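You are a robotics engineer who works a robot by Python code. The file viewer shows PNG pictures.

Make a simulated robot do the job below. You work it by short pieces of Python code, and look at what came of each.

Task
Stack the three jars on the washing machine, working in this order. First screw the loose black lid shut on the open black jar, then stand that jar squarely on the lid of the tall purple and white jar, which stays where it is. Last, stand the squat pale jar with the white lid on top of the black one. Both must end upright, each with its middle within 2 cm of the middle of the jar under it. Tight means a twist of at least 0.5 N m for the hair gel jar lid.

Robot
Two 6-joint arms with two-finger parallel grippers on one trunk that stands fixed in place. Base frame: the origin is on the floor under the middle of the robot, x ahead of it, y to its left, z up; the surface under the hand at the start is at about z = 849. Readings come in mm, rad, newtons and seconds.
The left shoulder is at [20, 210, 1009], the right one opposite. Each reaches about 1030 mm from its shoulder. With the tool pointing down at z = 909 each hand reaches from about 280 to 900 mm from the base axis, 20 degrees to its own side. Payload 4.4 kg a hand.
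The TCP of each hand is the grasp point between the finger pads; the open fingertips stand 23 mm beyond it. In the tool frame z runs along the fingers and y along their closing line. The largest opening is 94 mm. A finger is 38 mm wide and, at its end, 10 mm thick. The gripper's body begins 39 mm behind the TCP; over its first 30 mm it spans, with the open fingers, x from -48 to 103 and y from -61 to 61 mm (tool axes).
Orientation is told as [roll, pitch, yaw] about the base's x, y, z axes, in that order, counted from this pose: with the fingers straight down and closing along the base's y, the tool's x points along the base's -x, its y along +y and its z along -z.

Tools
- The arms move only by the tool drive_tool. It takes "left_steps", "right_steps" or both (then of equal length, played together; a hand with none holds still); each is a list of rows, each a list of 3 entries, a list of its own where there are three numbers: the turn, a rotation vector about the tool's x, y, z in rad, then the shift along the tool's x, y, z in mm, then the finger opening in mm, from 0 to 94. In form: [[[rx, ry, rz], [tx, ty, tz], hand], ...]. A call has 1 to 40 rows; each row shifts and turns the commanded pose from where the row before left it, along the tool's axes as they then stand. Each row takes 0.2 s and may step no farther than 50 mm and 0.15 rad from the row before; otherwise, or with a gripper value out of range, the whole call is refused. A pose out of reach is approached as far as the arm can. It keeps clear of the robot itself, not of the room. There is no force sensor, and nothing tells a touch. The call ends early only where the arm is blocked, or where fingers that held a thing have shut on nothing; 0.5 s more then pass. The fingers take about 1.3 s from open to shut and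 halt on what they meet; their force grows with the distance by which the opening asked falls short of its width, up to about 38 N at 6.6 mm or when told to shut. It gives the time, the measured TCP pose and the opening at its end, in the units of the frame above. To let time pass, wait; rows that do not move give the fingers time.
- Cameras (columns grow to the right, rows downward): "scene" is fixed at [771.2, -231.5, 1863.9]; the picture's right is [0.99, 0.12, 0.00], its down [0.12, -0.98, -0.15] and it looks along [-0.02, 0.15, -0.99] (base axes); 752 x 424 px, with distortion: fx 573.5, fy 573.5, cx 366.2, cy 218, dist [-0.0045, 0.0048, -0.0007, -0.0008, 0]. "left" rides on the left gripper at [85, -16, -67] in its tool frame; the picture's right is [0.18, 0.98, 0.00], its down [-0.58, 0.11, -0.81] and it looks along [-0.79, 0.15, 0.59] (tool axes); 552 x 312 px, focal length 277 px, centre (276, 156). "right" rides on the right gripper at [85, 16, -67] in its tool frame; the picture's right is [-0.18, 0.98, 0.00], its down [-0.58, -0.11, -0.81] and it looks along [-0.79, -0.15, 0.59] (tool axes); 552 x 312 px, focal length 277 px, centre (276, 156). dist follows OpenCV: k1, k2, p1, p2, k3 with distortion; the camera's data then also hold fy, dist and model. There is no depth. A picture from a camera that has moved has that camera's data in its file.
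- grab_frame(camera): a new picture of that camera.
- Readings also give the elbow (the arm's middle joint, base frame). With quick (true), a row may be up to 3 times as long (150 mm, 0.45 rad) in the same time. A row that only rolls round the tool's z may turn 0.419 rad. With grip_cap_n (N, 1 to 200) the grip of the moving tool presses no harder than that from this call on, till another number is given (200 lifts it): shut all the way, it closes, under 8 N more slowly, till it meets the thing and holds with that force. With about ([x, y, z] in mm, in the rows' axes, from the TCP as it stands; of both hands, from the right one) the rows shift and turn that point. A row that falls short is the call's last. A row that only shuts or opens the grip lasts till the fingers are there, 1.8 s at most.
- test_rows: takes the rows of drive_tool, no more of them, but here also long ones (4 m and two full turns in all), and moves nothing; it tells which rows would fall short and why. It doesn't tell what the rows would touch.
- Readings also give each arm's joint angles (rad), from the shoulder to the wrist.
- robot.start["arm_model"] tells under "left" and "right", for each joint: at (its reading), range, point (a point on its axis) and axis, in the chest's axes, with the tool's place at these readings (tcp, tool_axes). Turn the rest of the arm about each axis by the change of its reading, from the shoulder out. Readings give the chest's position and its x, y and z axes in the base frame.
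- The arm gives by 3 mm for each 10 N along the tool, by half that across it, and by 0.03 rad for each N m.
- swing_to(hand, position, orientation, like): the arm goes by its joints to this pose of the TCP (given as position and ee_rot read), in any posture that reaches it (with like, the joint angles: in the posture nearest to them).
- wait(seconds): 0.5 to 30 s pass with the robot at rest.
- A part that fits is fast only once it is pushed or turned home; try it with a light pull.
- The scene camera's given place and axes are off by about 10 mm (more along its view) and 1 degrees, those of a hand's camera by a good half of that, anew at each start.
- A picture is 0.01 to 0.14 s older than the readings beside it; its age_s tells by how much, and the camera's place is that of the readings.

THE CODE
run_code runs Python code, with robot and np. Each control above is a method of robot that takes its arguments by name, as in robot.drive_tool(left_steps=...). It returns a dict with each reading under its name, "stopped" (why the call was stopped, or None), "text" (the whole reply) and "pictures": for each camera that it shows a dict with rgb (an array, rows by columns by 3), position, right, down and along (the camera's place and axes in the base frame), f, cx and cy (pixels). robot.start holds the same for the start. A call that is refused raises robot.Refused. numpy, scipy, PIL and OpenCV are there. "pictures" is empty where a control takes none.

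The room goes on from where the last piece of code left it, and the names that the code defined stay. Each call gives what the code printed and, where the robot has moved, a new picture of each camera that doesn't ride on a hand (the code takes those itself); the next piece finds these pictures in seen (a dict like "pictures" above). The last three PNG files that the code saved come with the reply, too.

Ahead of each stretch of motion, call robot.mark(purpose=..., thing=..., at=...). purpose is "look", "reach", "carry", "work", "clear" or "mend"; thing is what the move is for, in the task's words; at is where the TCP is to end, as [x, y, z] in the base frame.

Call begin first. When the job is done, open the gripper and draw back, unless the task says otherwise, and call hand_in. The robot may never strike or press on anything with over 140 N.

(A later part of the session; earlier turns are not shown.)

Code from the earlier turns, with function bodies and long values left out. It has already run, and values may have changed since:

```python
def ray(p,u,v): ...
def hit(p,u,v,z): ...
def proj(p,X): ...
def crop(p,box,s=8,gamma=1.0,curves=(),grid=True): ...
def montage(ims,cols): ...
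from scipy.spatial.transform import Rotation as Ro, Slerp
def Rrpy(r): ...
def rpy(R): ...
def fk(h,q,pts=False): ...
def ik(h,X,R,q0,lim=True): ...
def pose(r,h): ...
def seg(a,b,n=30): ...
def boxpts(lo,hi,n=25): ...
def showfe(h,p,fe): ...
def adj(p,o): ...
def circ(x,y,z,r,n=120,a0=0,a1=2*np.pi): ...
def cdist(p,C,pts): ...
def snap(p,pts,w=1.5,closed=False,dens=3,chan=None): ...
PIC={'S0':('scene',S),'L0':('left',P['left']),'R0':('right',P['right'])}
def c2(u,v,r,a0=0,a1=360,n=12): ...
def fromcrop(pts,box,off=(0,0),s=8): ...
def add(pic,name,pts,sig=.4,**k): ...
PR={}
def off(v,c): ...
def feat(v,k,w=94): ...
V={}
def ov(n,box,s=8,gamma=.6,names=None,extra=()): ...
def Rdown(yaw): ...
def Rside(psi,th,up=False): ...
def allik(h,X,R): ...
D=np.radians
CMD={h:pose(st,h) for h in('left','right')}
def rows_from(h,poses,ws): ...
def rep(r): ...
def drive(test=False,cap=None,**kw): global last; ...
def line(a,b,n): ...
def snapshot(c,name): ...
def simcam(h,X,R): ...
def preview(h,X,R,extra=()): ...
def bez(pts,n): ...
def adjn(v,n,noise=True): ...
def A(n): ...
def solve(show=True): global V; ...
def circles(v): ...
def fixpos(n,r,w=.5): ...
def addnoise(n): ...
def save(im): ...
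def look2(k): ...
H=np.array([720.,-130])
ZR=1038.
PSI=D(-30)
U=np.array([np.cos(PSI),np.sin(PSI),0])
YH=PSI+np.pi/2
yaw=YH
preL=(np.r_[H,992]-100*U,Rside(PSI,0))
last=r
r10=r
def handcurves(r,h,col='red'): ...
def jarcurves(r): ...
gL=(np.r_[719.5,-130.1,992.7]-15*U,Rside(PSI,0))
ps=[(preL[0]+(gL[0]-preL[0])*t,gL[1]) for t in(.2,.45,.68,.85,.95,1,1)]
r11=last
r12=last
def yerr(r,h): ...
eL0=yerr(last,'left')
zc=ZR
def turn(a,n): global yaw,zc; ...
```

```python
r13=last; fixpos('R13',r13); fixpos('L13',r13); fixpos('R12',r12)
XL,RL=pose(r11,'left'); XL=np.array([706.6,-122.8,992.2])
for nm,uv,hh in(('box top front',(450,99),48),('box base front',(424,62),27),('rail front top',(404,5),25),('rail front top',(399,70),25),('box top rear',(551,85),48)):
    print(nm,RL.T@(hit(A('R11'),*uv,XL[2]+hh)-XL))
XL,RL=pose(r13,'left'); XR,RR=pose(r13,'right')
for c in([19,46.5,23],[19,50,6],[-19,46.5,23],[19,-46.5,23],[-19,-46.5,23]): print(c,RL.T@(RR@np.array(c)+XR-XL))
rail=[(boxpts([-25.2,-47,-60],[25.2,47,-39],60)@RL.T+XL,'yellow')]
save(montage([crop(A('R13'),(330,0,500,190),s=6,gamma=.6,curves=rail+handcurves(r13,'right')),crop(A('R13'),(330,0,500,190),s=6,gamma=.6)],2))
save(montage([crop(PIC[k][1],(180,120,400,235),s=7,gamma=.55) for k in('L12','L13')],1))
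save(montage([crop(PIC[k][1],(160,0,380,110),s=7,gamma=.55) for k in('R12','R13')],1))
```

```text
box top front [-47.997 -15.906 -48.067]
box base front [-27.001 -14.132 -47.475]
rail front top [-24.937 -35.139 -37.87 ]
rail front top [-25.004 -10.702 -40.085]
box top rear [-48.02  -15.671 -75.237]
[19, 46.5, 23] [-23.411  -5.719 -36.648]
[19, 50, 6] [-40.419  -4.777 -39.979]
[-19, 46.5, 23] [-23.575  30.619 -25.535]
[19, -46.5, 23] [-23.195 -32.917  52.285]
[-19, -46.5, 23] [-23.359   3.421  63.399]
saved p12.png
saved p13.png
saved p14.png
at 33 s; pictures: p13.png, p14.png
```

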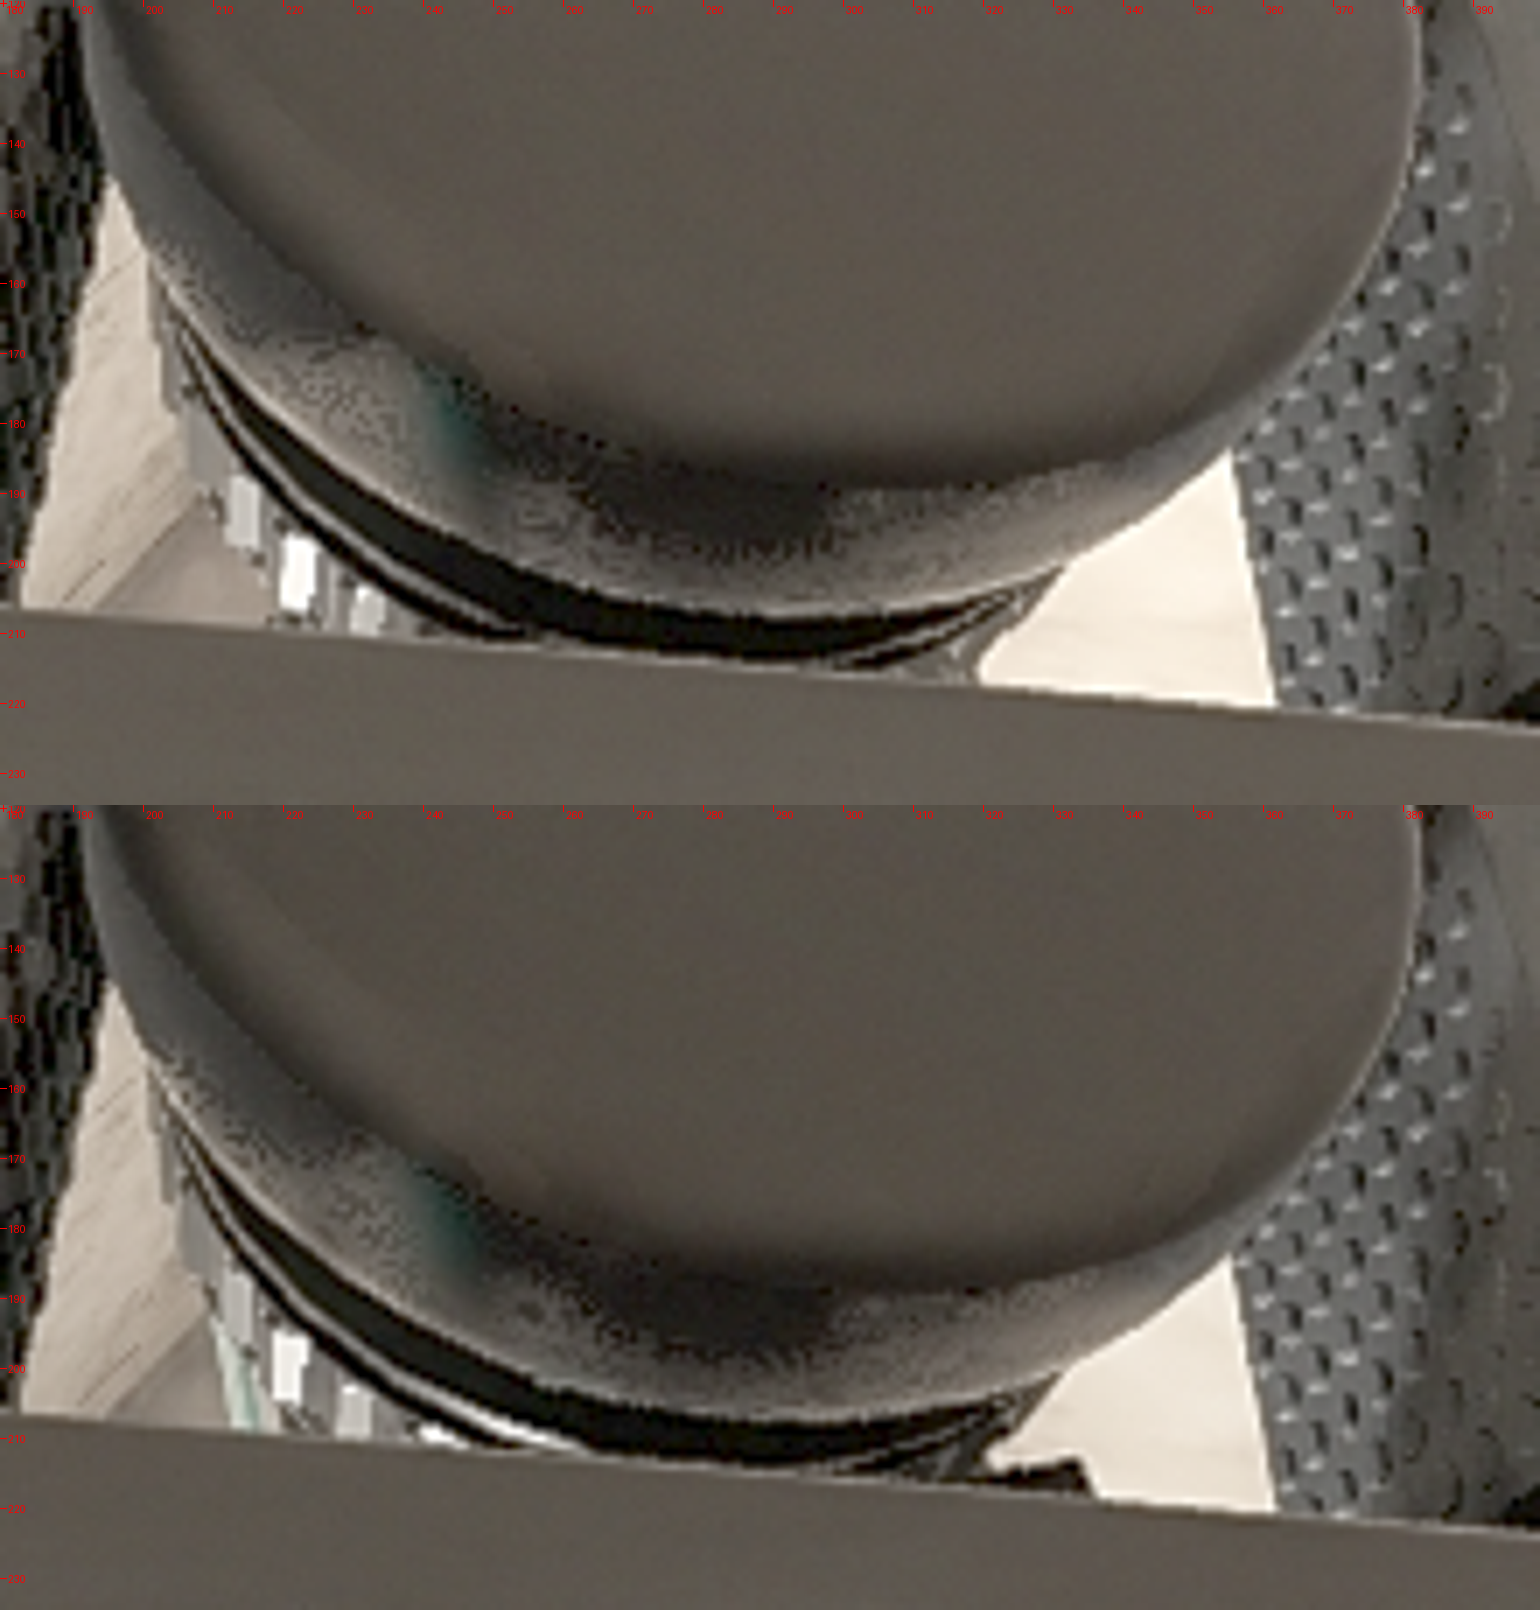

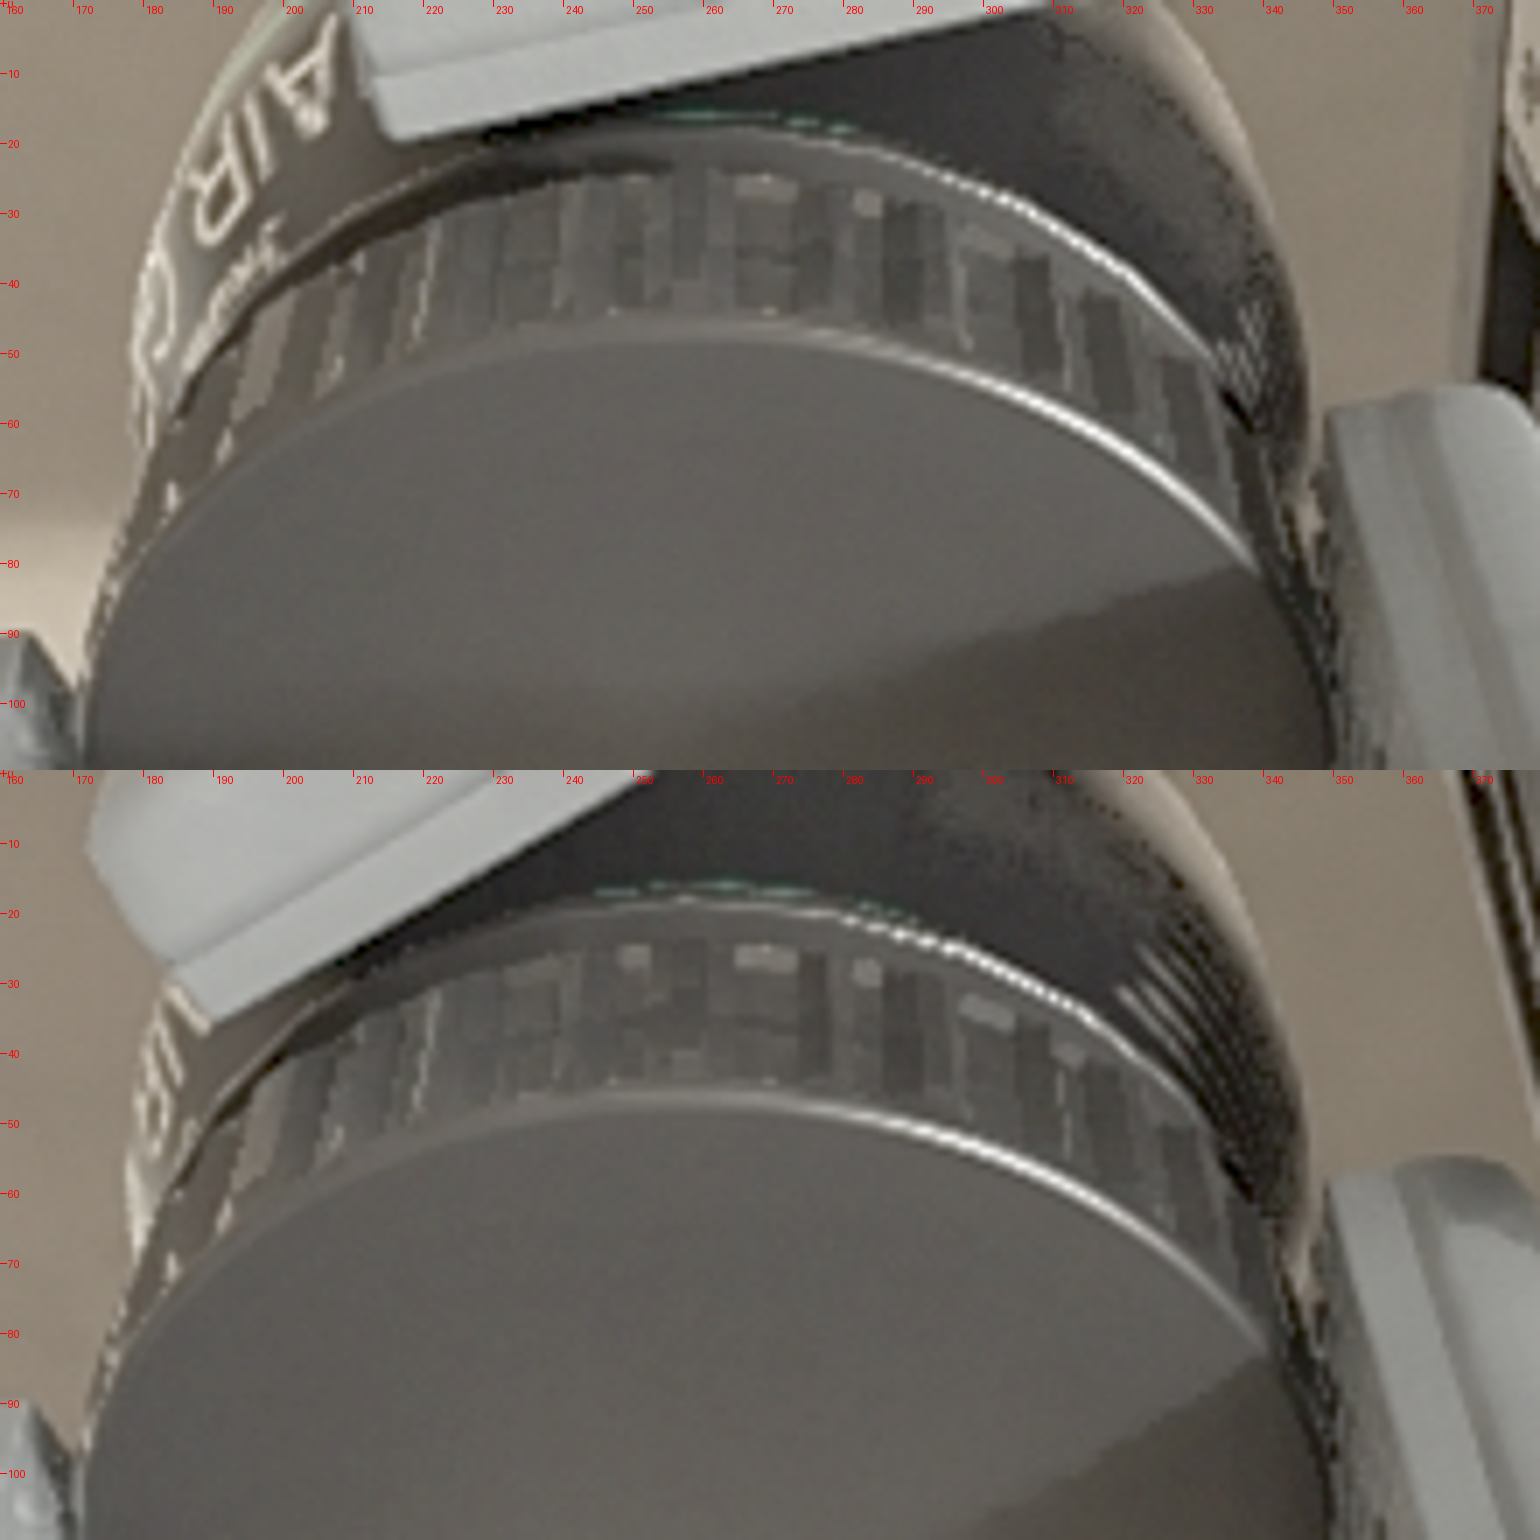

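View /workdir/runs/start0/p12.png

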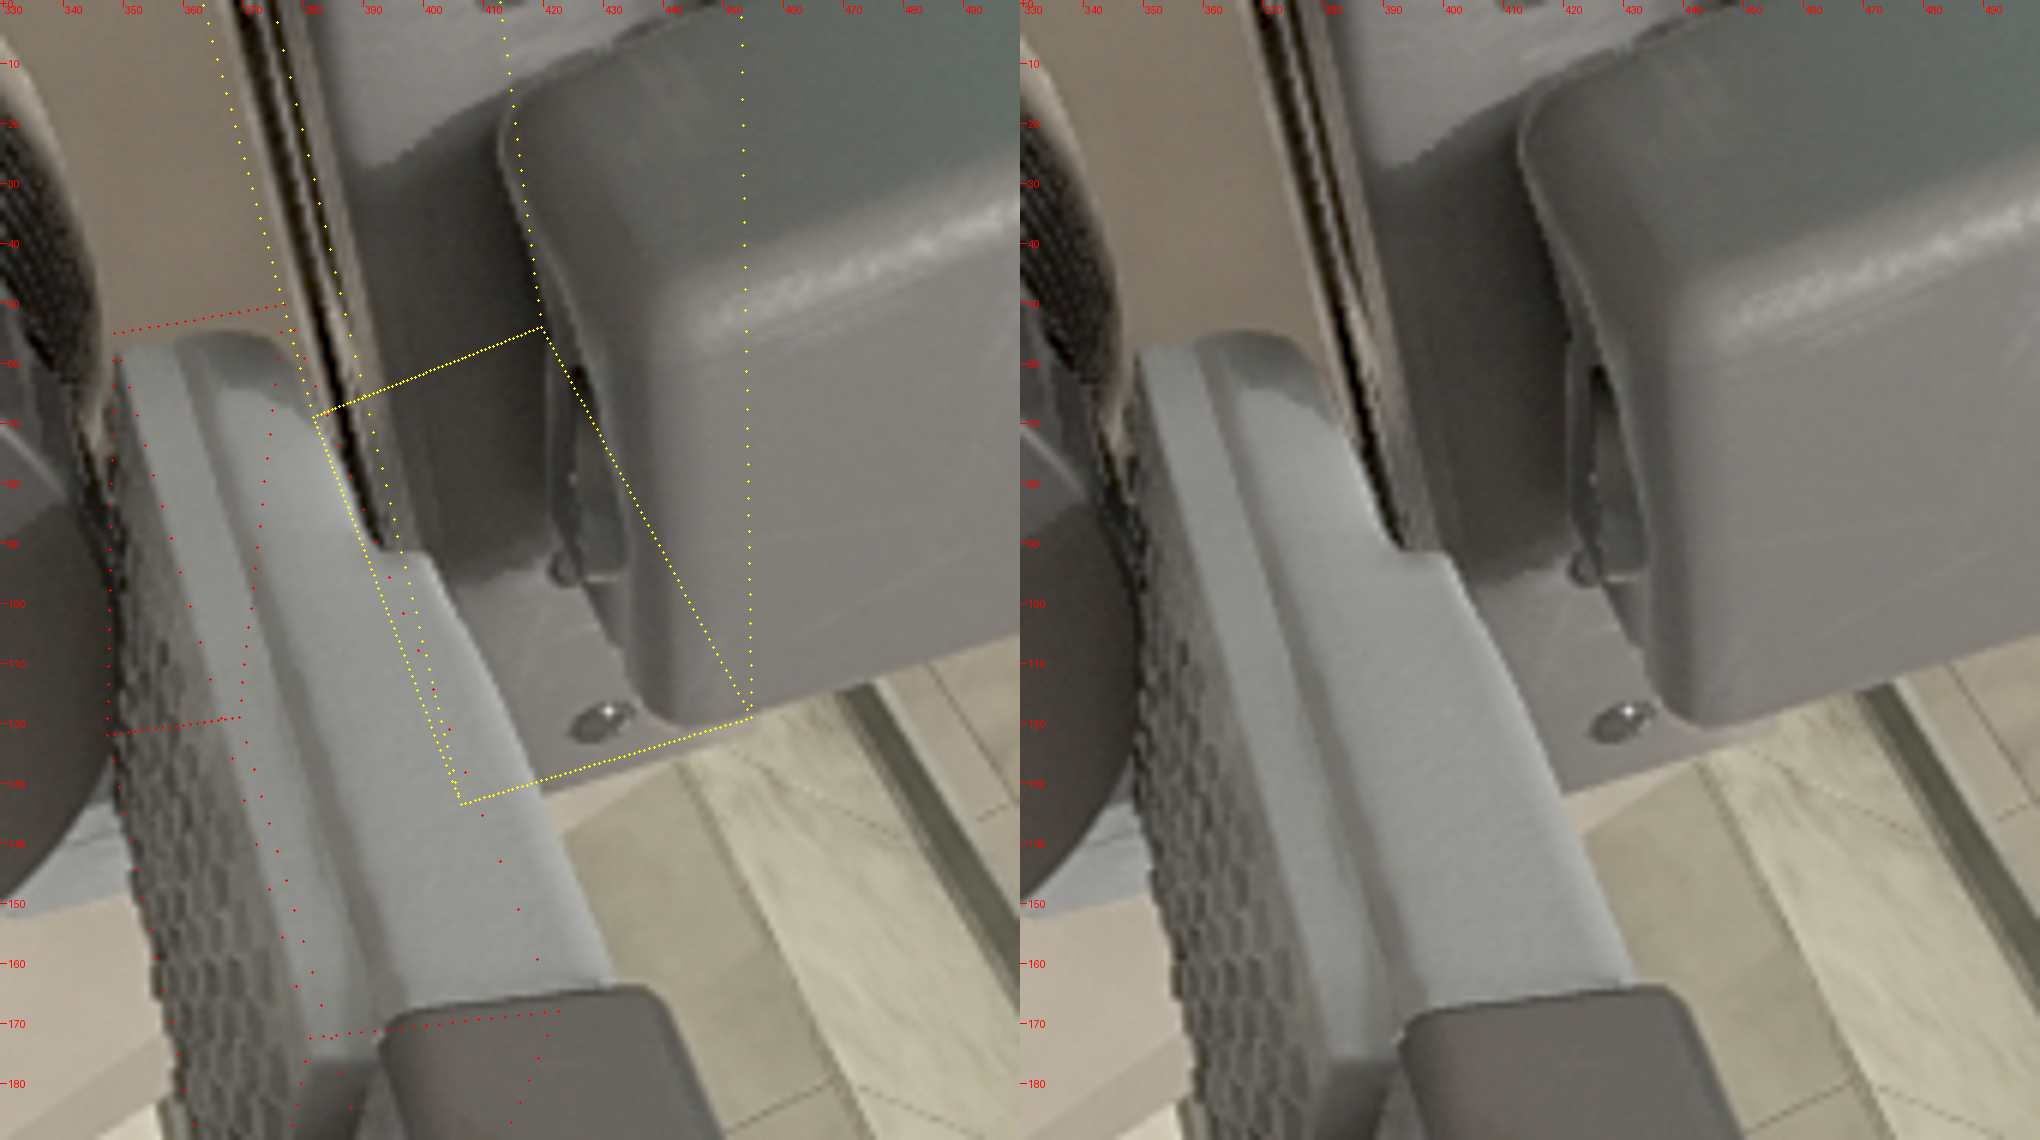

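```python
turn(.06,2); r14=last
snapshot('left','L14'); snapshot('right','R14')
save(montage([crop(PIC[k][1],(160,0,380,110),s=6,gamma=.55) for k in('R13','R14')],1))
```

```text
t 33.2 stopped None
left [ 707.4 -122.7  991.1] [-1.672, -1.567, 1.125] w 77.8 q [-0.511, 0.96, 0.0, 1.829, -0.01, -1.038, -0.293] err [ 0.89 -0.1  -1.6 ] [-0.003  0.002 -0.023]
right [ 718.3 -130.5 1037.4] [0.003, 0.0, 0.671] w 72.2 q [-0.297, 0.787, 0.0, 1.328, -0.363, 1.159, -0.204] err [-1.7   -0.5   -0.339] [0.002 0.002 0.034]
== turned 0.4099999999999999 right give 0.03380242345059603 left give -0.02599997119561138
saved p15.png
at 33 s; pictures: scene, p15.png
```

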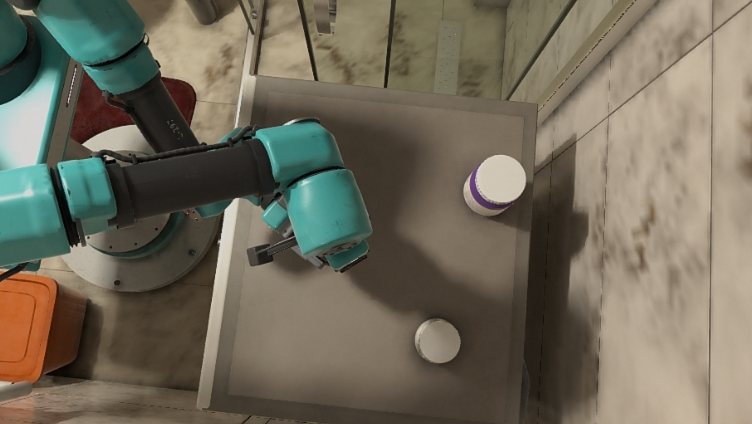

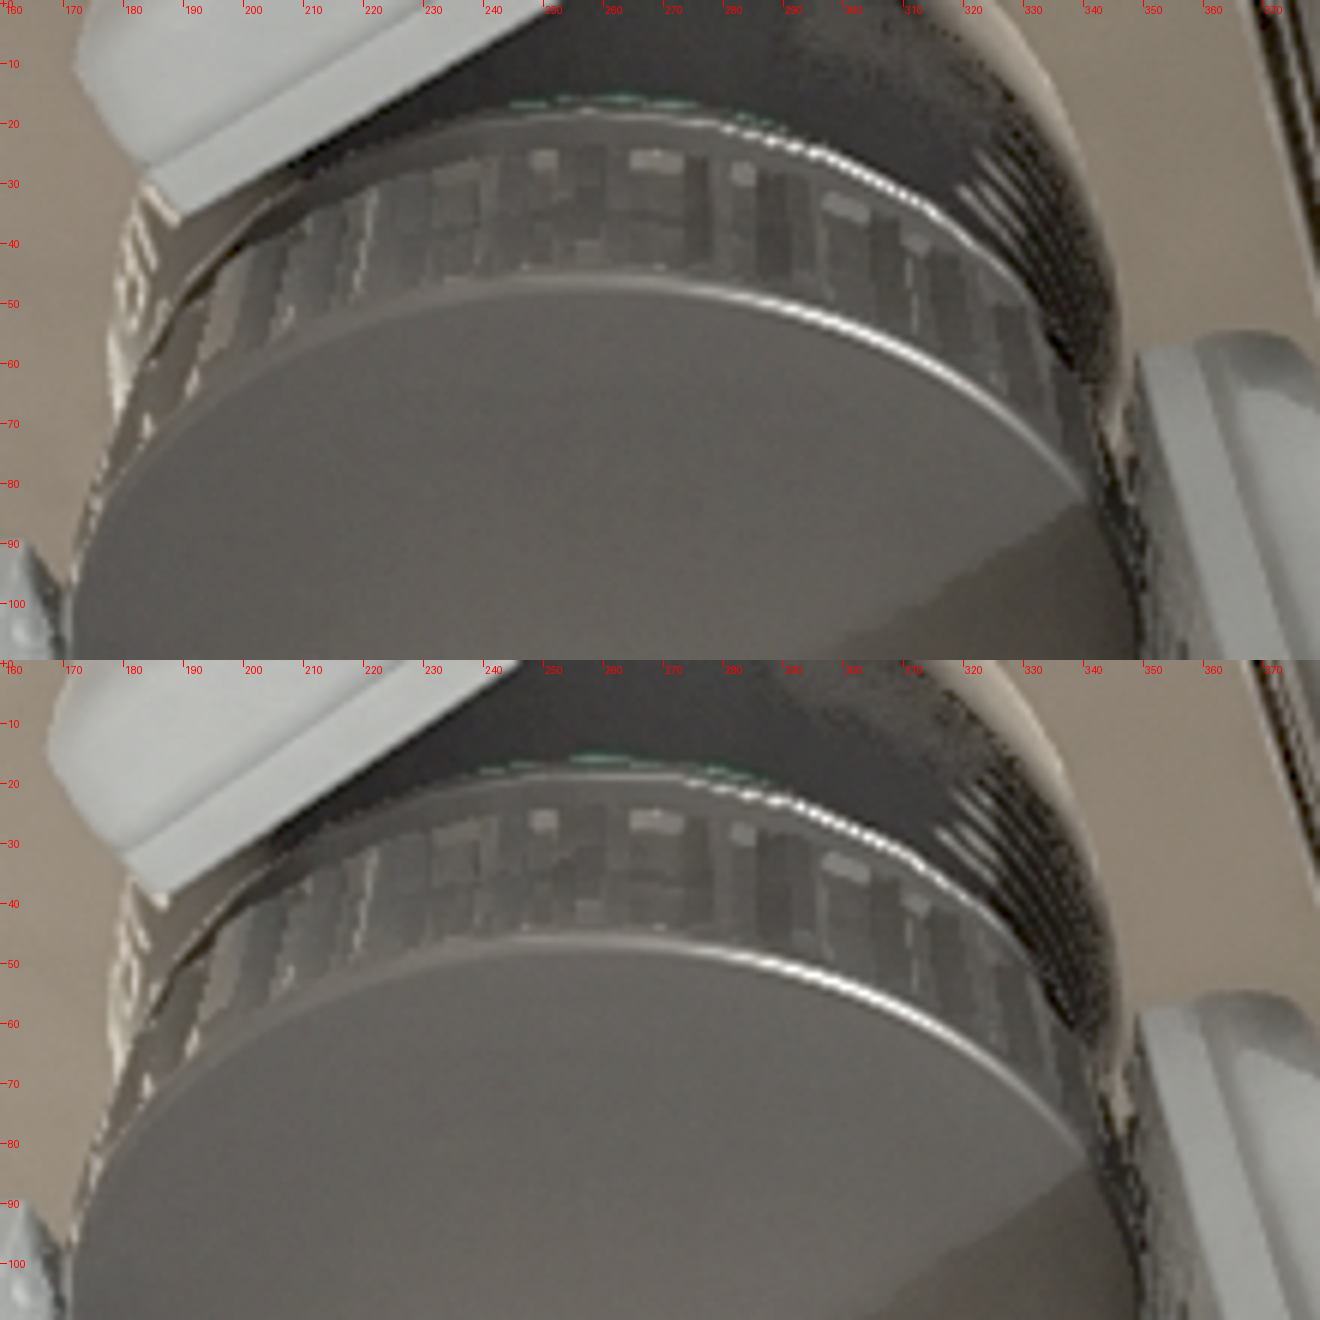

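```python
turn(.15,2); r15=last
snapshot('left','L15'); snapshot('right','R15')
save(montage([crop(PIC[k][1],(140,0,440,110),s=5,gamma=.55) for k in('R14','R15')]+[crop(PIC['L15'][1],(140,125,440,235),s=5,gamma=.55)],1))
for r in(r12,r13,r14,r15):
    o=[]
    for h in('left','right'):
        X,R=fk(h,r[h+'_joint angles']); o+=[X,np.arctan2(-R[0,1],R[1,1])]
    print(o)
```

```text
t 34.0 stopped None
left [ 706.  -121.4  990.6] [-1.477, -1.563, 0.893] w 77.8 q [-0.501, 0.956, 0.0, 1.836, -0.061, -1.031, -0.267] err [-0.51  1.2  -2.1 ] [-0.006  0.005 -0.06 ]
right [ 718.  -130.8 1036.9] [0.001, 0.004, 0.555] w 72.2 q [-0.297, 0.787, 0.0, 1.328, -0.363, 1.162, -0.091] err [-2.    -0.8   -0.743] [-0.001  0.004  0.068]
== turned 0.5599999999999999 right give 0.06780035273521565 left give -0.06299969331782067
saved p16.png
[array([ 706.083, -123.129,  992.565]), np.float64(-0.5213112335637333), array([ 719.74 , -130.534, 1038.541]), np.float64(1.0461159787325)]
[array([ 706.083, -122.293,  991.185]), np.float64(-0.5465827791860437), array([ 719.445, -130.486, 1038.197]), np.float64(0.7274418096491198)]
[array([ 706.065, -122.44 ,  991.265]), np.float64(-0.5474058834910679), array([ 719.185, -130.261, 1037.511]), np.float64(0.6700930001240051)]
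[array([ 706.059, -122.667,  991.906]), np.float64(-0.5829414619856299), array([ 718.71 , -130.493, 1037.512]), np.float64(0.5570921383106182)]
at 34 s; pictures: scene, p16.png
```

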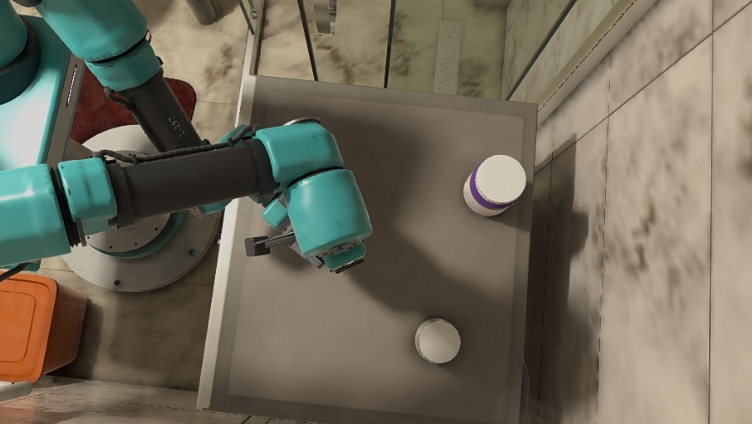

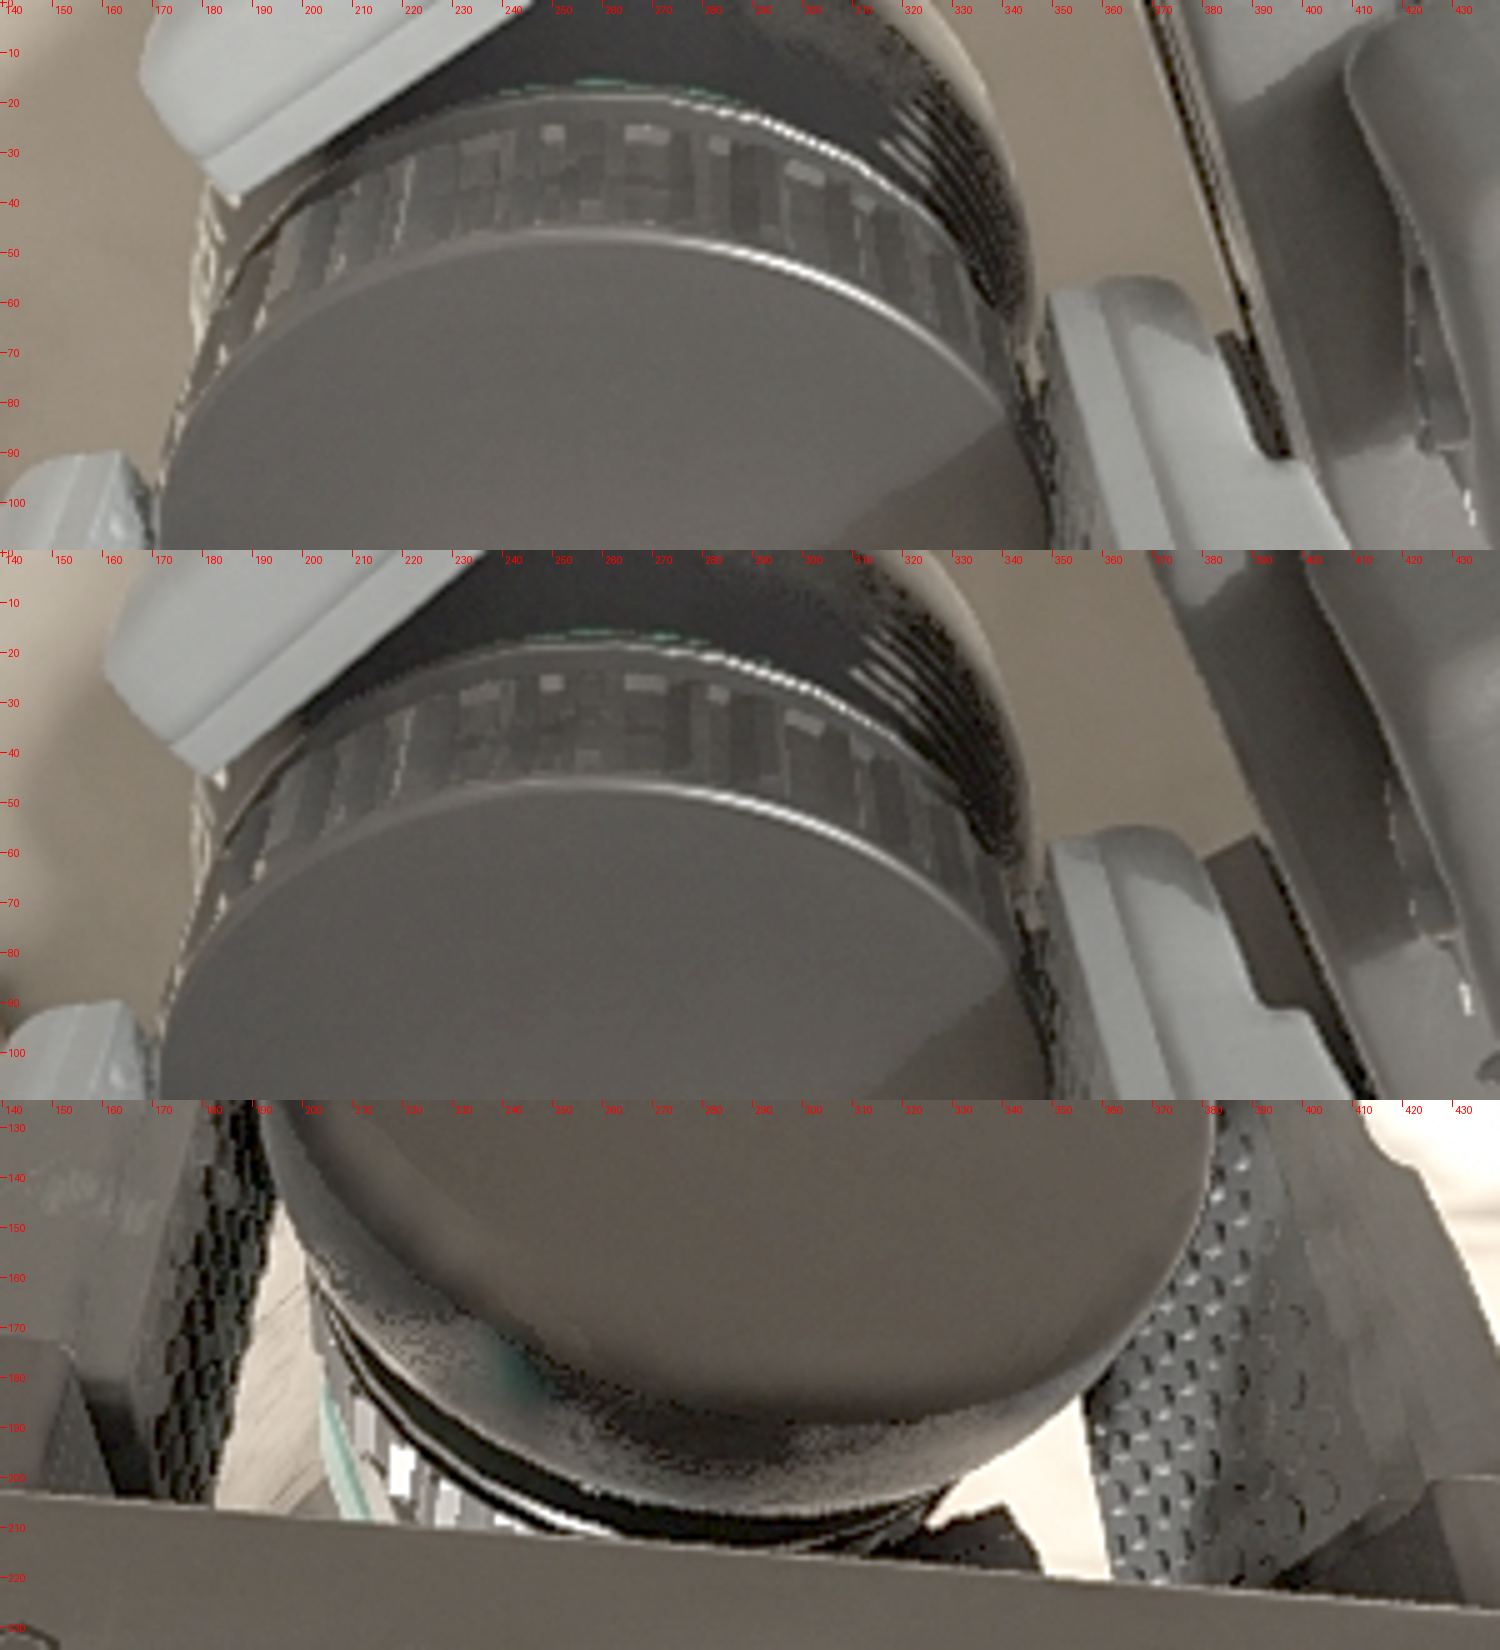

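```python
print('shower floor rail',hit(A('L0'),351,135,0),hit(A('L0'),368,215,0), 'wall foot',hit(A('L0'),330,216,0),hit(A('S0'),540,120,0))
print('right wall foot',hit(A('R0'),299,60,0),hit(A('R0'),302,110,0))
PU=np.array([959.8,4.7]); PSI2=D(-20); U2=np.array([np.cos(PSI2),np.sin(PSI2),0])
hovL=(np.r_[PU,996]-15*U2,Rside(PSI2,0))
PA=np.array([902.5,-260.1]); PS3=D(-15); U3=np.array([np.cos(PS3),np.sin(PS3),0]); RP=Rside(PS3,D(30),True)
gR=(np.r_[PA,883.5]-6*U3,RP)
preR=(gR[0]-85*RP[:,2],RP); print(preR[0])
upR=(np.r_[H,1085],CMD['right'][1])
n=20
s=Slerp([0,1],Ro.from_matrix(np.array([upR[1],RP])))
def rotR(t):
    # spin first, pitch in the later part
    y=yaw+(PS3+np.pi-yaw)*t; tp=t**1.6
    return Ro.from_rotvec(-D(60)*tp*np.array([-np.sin(PS3),np.cos(PS3),0])).as_matrix()@Rdown(y)
psR=list(zip(bez([upR[0],(715,-260,1130),(780,-270,1010),preR[0]],n),[rotR(t) for t in np.linspace(0,1,n+1)[1:]]))
print(np.abs(psR[-1][1]-RP).max())
sm=lambda t:3*t*t-2*t**3
m=14
psL=[gL]*3+[(gL[0]+(hovL[0]-gL[0])*sm(t)+[0,0,10*np.sin(np.pi*t)],Rside(PSI+(PSI2-PSI)*sm(t),0)) for t in np.linspace(0,1,m+1)[1:]]; psL+=[psL[-1]]*(n-len(psL))
q=np.array(last['right_joint angles']); ql=np.array(last['left_joint angles']); Rp=upR[1]
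for (X,R),(Xl,Rl) in zip(psR,psL):
    q,e=ik('right',X,R,q); ql,el=ik('left',Xl,Rl,ql)
    print(X.round(),q.round(2),round(e,1),round(Ro.from_matrix(Rp.T@R).magnitude(),3),'cam',(X+R@[103,16,-67]).round(),'| L',Xl.round(),round(el,1),'elb',fk('left',ql,True)[2][3].round()); Rp=R
```

```text
shower floor rail [1873.881  518.738    0.   ] [3196.611  957.257    0.   ] wall foot [3215.414  560.079    0.   ] [1269.891  482.458    0.   ]
right wall foot [1387.359 -567.398    0.   ] [1725.849 -667.324    0.   ]
[ 825.601 -239.495  926.   ]
3.608224830031759e-16
[ 720. -149. 1091.] [-0.3   0.74  0.    1.26 -0.36  1.26 -0.18] 0.0 0.12 cam [ 625. -194. 1157.] | L [ 707. -123.  993.] 0.0 elb [ 373.  100. 1298.]
[ 721. -165. 1094.] [-0.28  0.72  0.    1.27 -0.37  1.24 -0.31] 0.0 0.121 cam [ 631. -221. 1159.] | L [ 707. -123.  993.] 0.0 elb [ 373.  100. 1298.]
[ 722. -181. 1095.] [-0.26  0.71  0.    1.29 -0.39  1.22 -0.44] 0.0 0.122 cam [ 639. -246. 1159.] | L [ 707. -123.  993.] 0.0 elb [ 373.  100. 1298.]
[ 725. -194. 1094.] [-0.25  0.7   0.    1.31 -0.41  1.18 -0.57] 0.0 0.123 cam [ 648. -269. 1157.] | L [ 710. -121.  995.] 0.0 elb [ 374.  102. 1299.]
[ 728. -206. 1091.] [-0.23  0.69  0.    1.33 -0.44  1.14 -0.68] 0.0 0.124 cam [ 659. -288. 1153.] | L [ 720. -115.  997.] 0.0 elb [ 376.  106. 1297.]
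[ 732. -217. 1086.] [-0.22  0.68  0.    1.36 -0.47  1.08 -0.8 ] 0.0 0.126 cam [ 671. -305. 1149.] | L [ 735. -107.  999.] 0.0 elb [ 381.  112. 1293.]
[ 737. -226. 1080.] [-0.2   0.67  0.    1.39 -0.51  1.02 -0.9 ] 0.0 0.127 cam [ 684. -319. 1143.] | L [ 754.  -96. 1001.] 0.0 elb [ 387.  118. 1288.]
[ 742. -233. 1073.] [-0.19  0.67  0.    1.42 -0.55  0.96 -1.  ] 0.0 0.128 cam [ 698. -330. 1137.] | L [ 776.  -84. 1003.] 0.0 elb [ 394.  125. 1280.]
[ 748. -240. 1064.] [-0.18  0.67  0.    1.46 -0.61  0.88 -1.08] 0.0 0.13 cam [ 712. -338. 1131.] | L [ 801.  -70. 1004.] 0.0 elb [ 402.  132. 1271.]
[ 754. -245. 1054.] [-0.16  0.67  0.    1.5  -0.68  0.81 -1.15] 0.0 0.131 cam [ 726. -343. 1125.] | L [ 826.  -56. 1004.] 0.0 elb [ 411.  137. 1259.]
[ 760. -249. 1043.] [-0.15  0.67  0.    1.54 -0.77  0.73 -1.19] 0.0 0.132 cam [ 741. -345. 1118.] | L [ 852.  -42. 1004.] 0.0 elb [ 419.  142. 1246.]
[ 767. -252. 1031.] [-0.13  0.68  0.    1.59 -0.89  0.65 -1.21] 0.0 0.134 cam [ 754. -345. 1112.] | L [ 876.  -29. 1004.] 0.0 elb [ 428.  146. 1232.]
[ 774. -253. 1019.] [-0.11  0.68  0.    1.63 -1.05  0.57 -1.18] 0.0 0.135 cam [ 767. -342. 1105.] | L [ 898.  -16. 1003.] 0.0 elb [ 436.  148. 1218.]
[ 782. -254. 1006.] [-0.08  0.7   0.    1.68 -1.27  0.51 -1.11] 0.0 0.137 cam [ 779. -336. 1099.] | L [ 917.   -6. 1002.] 0.0 elb [ 443.  149. 1203.]
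[ 789. -254.  993.] [-0.05  0.71  0.    1.71 -1.52  0.46 -1.01] 0.0 0.138 cam [ 789. -327. 1092.] | L [ 932.    2. 1000.] 0.0 elb [ 449.  150. 1191.]
[ 797. -252.  979.] [-0.01  0.74  0.    1.73 -1.8   0.45 -0.89] 0.0 0.14 cam [ 798. -316. 1085.] | L [942.   8. 998.] 0.0 elb [ 453.  150. 1181.]
[ 804. -250.  966.] [ 0.02  0.77  0.    1.73 -2.05  0.47 -0.79] 0.0 0.141 cam [ 805. -303. 1077.] | L [946.  10. 996.] 0.0 elb [ 454.  150. 1177.]
[ 811. -247.  952.] [ 0.04  0.8   0.    1.72 -2.27  0.51 -0.72] 0.0 0.142 cam [ 810. -288. 1069.] | L [946.  10. 996.] 0.0 elb [ 454.  150. 1177.]
[ 819. -244.  939.] [ 0.06  0.84  0.    1.7  -2.44  0.57 -0.69] 0.0 0.144 cam [ 813. -272. 1059.] | L [946.  10. 996.] 0.0 elb [ 454.  150. 1177.]
[ 826. -239.  926.] [ 0.07  0.88  0.    1.68 -2.58  0.64 -0.69] 0.0 0.145 cam [ 815. -253. 1049.] | L [946.  10. 996.] 0.0 elb [ 454.  150. 1177.]
at 34 s; pictures: none, as the robot has not moved
```

```python
robot.mark(purpose='clear',thing='black lid',at=upR[0].tolist())
c=CMD['right']
ps=[c]+[(np.r_[H,z],c[1]) for z in(1043,1053,1068,1085)]
drive(right=(ps,[78,78,78,82,90]))
snapshot('left','L16'); snapshot('right','R16')
save(montage([crop(PIC['R16'][1],(0,0,552,240),s=2,gamma=.6),crop(PIC['L16'][1],(0,0,552,240),s=2,gamma=.6)],1))
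r=drive(test=True,right=(psR,94),left=(psL,0))
if last['stopped'] is None and abs(last['left_width']-77.8)<1 and 'every row' in r['text']:
    robot.mark(purpose='carry',thing='black jar onto the purple and white jar',at=(np.r_[PU,983]-15*U2).tolist())
    drive(right=(psR,94),left=(psL,0)); r17=last
    snapshot('left','L17'); snapshot('right','R17'); snapshot('scene','S17'); fixpos('L17',r17); fixpos('R17',r17)
    save(montage([ov('R17',(0,0,552,240),s=3,gamma=1.5,names=['paletop','palebot']),ov('L17',(0,0,552,240),s=3,gamma=.7,names=['purtop'])],1))
```

```text
t 35.7 stopped None
left [ 705.8 -121.7  992.8] [-1.58, -1.568, 1.059] w 77.8 q [-0.52, 0.962, 0.0, 1.822, 0.03, -1.042, -0.314] err [-0.71  0.9   0.1 ] [-0.002  0.001  0.003]
right [ 720.  -129.9 1084.2] [-0.003, -0.004, 0.492] w 89.9 q [-0.319, 0.759, 0.0, 1.258, -0.351, 1.253, -0.04] err [ 0.   0.1 -0.8] [-0.001 -0.005  0.005]
saved p17.png
every row is in reach
t 40.2 stopped None
left [945.   10.1 996.1] [1.683, -1.565, -2.036] w 77.6 q [-0.255, 1.187, 0.0, 1.079, -0.141, -0.579, -0.225] err [-0.705  0.27   0.1  ] [ 0.005 -0.003 -0.004]
right [ 827.8 -238.   925.5] [0.0, 1.045, 2.882] w 94.0 q [0.073, 0.878, 0.0, 1.679, -2.578, 0.637, -0.696] err [ 2.199  1.495 -0.5  ] [0.001 0.002 0.002]
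saved p18.png
at 40 s; pictures: scene, p17.png, p18.png
```

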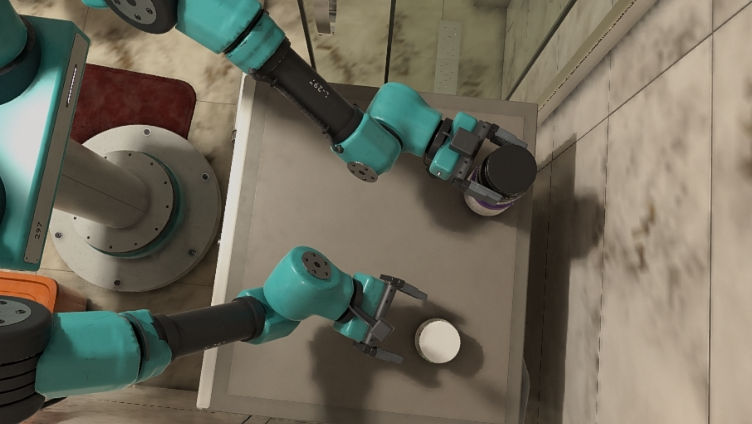

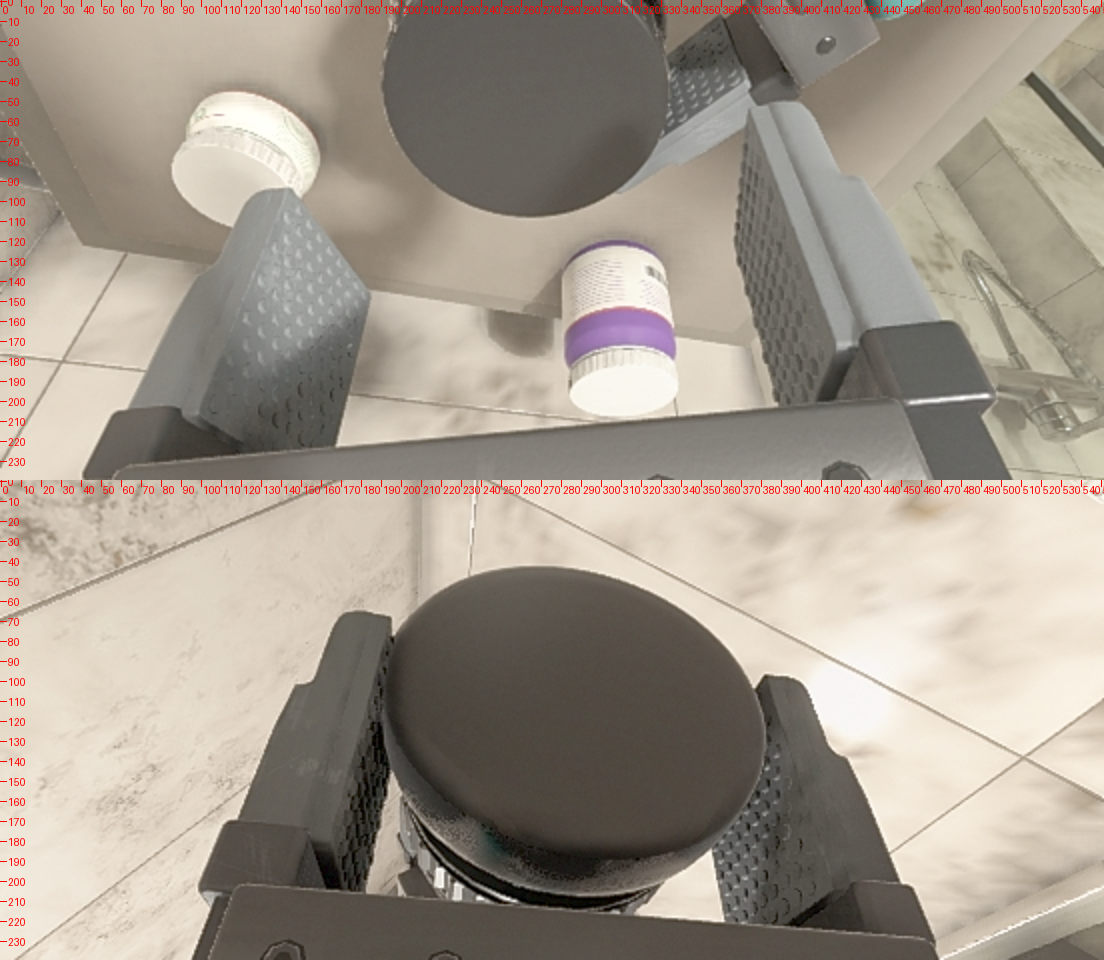

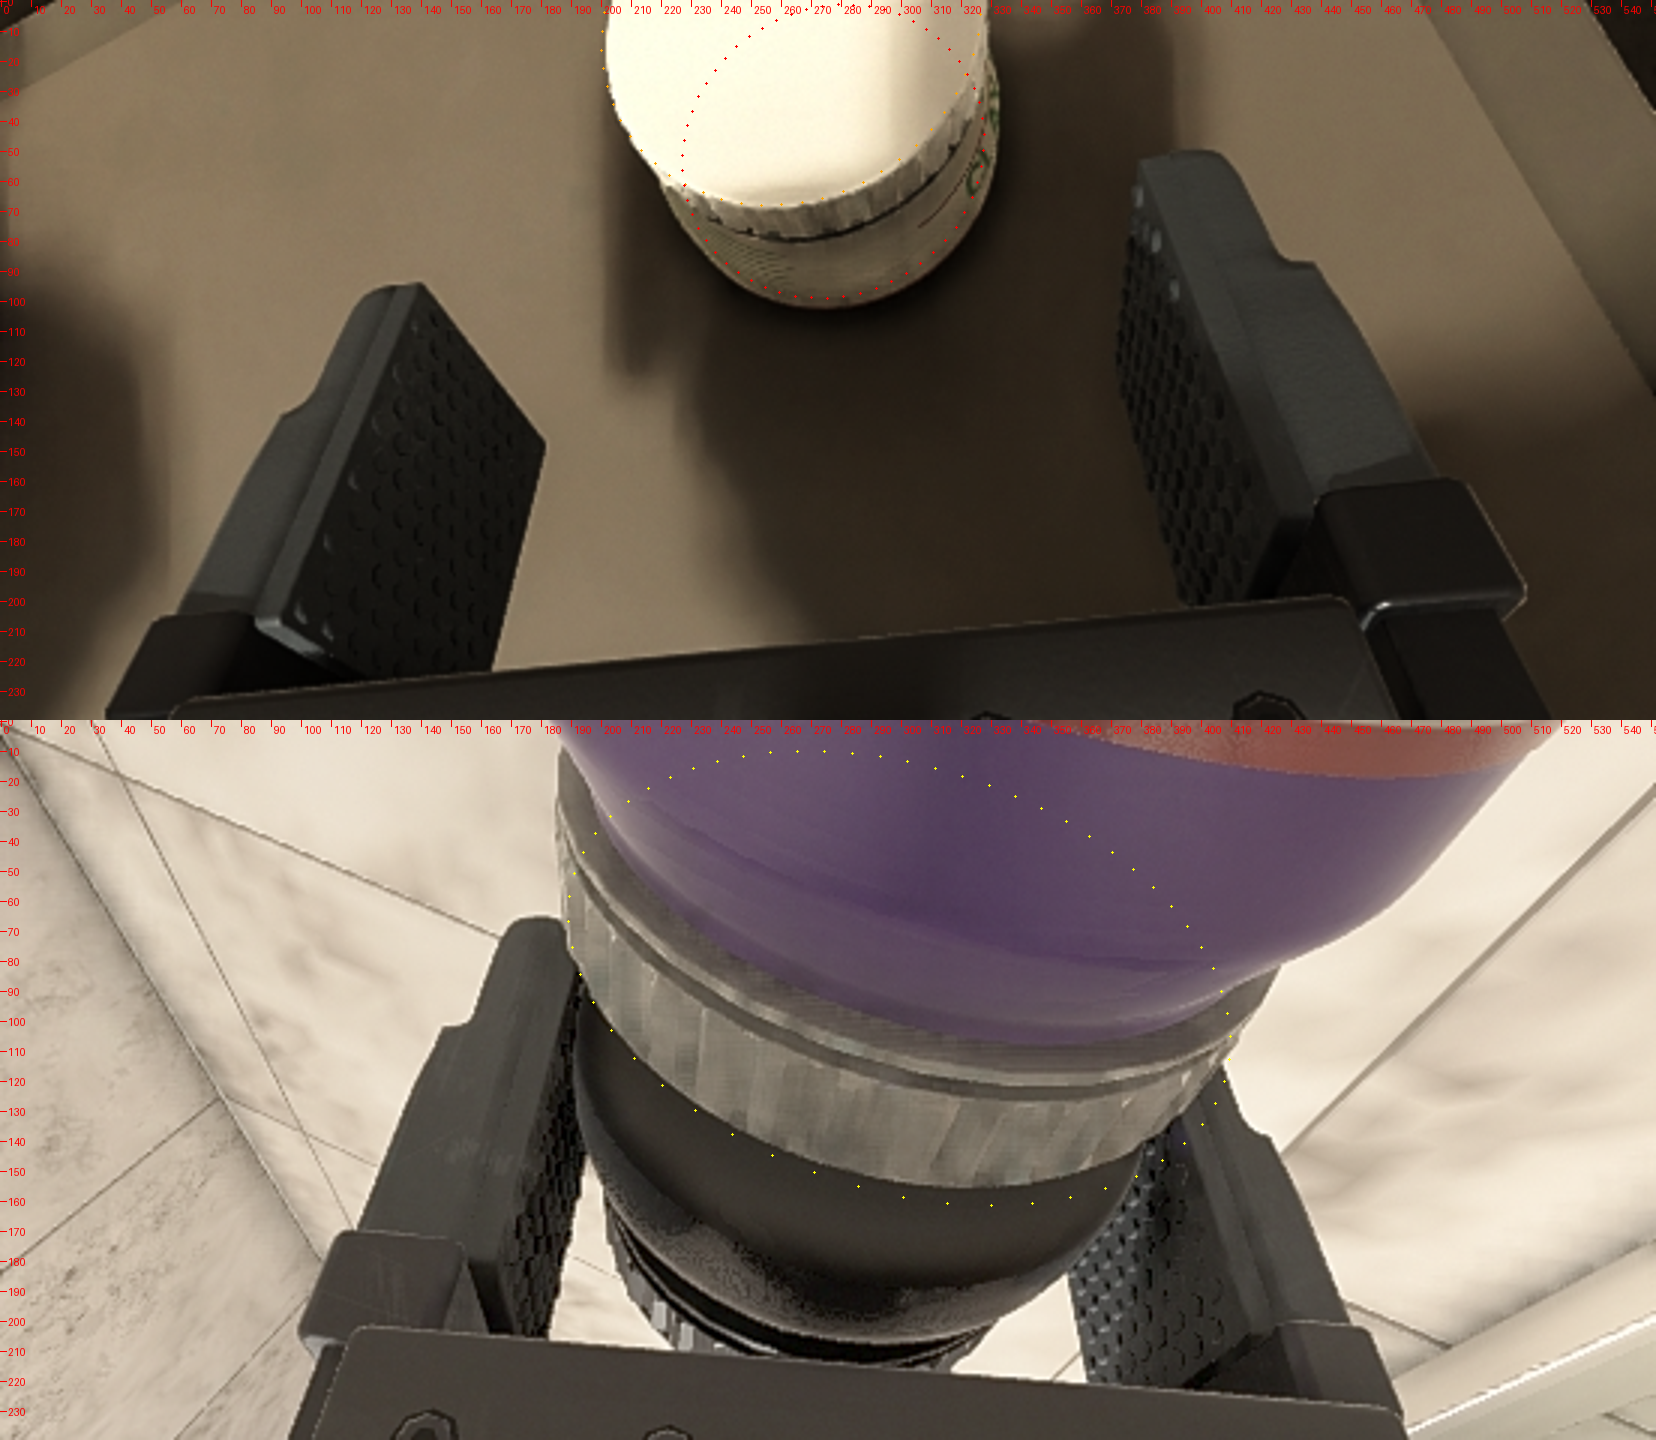

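```python
r16={'right_position':[720,-129.9,1084.2],'right_ee_rot':[-0.003,-0.004,0.492]}; fixpos('R16',r16)
add('L17','puredge',fromcrop([(585,990),(630,1050),(720,1120),(830,1168),(950,1188),(1050,1180),(1130,1155)],(0,0),(0,720),s=3),sig=.6,w=2)
add('R16','purtop',fromcrop([(572,398),(590,411),(620,417),(650,412),(672,398)],(0,0),s=2),sig=.6)
add('R17','paletop',fromcrop([(607,10),(606,60),(622,120),(652,165)],(0,0),s=3),sig=.6)
add('R17','paletop',fromcrop([(720,203),(780,209),(850,195),(910,163)],(0,0),s=3),sig=.8)
for n in('L17','R16','R17'): addnoise(n)
PR.update(ue=(1,.7))
_c2=circles
def circles(v):
    C=_c2(v); C['puredge']=(v['ux'],v['uy'],v['tz']+v['uh']-v['ue'],v['ur']+.3); return C
solve(False)
print('top',V['tz']+V['uh'])
save(montage([ov('R16',(260,110,360,220),gamma=2,names=['purtop','purbot']),ov('S17',(440,110,550,220),names=['purtop'],extra=[(circ(V['ux'],V['uy'],996+32,36.3,60),'red')])],2))
```

```text
cost 89.69851620603272 scene0=10.9±7.6 scene1=-5.1±6.8 scene2=-19.0±2.7 scene3=7.6±6.6 scene4=4.4±7.4 scene5=19.8±2.7 left0=-11.3±2.2 left1=0.8±1.7 left2=-4.4±0.9 left3=-4.0±0.2 left4=-2.9±0.5 left5=-6.7±0.6 right0=0.7±2.1 right1=-4.1±1.5 right2=11.3±0.9 right3=5.9±0.2 right4=-0.3±0.5 right5=1.4±0.6 tz=852.2±0.7 lx=623.7±0.4 ly=-122.5±0.4 lh=10.8±0.5 lr=37.3±0.3 jx=727.7±0.4 jy=-235.3±0.4 jh=46.1±0.5 jri=31.1±0.2 jw=2.2±0.3 jrb=39.8±1.5 jsh=42.0±5.0 jdr=1.4±1.4 px=901.3±0.8 py=-260.3±0.5 ph=48.3±0.6 pr=32.9±0.3 pdr=1.3±0.6 ux=959.5±0.8 uy=3.4±0.6 uh=112.6±0.8 ur=38.3±0.5 urb=40.3±0.7 tx=18.3±0.2 tzz=22.6±0.5 fy=47.6±0.3 bx=18.0±0.3 bz=-28.2±0.5 Bx=26.0±0.4 Bz=-48.1±0.5 B1=39.2±0.3 B2=21.5±0.2 rx=25.2±0.5 rz=-39.2±0.5 ry=47.0±0.4 lch=1.5±0.3 gh=30.4±1.0 gr=35.6±0.7 nb=35.6±0.9 pp=-0.5±0.3 eb=0.0±0.3 hx=727.7±0.6 hy=-235.0±0.4 hz=915.1±0.7 nr=33.8±0.3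 ue=0.7±0.7
top 964.788479628224
saved p19.png
at 40 s; pictures: p19.png
```

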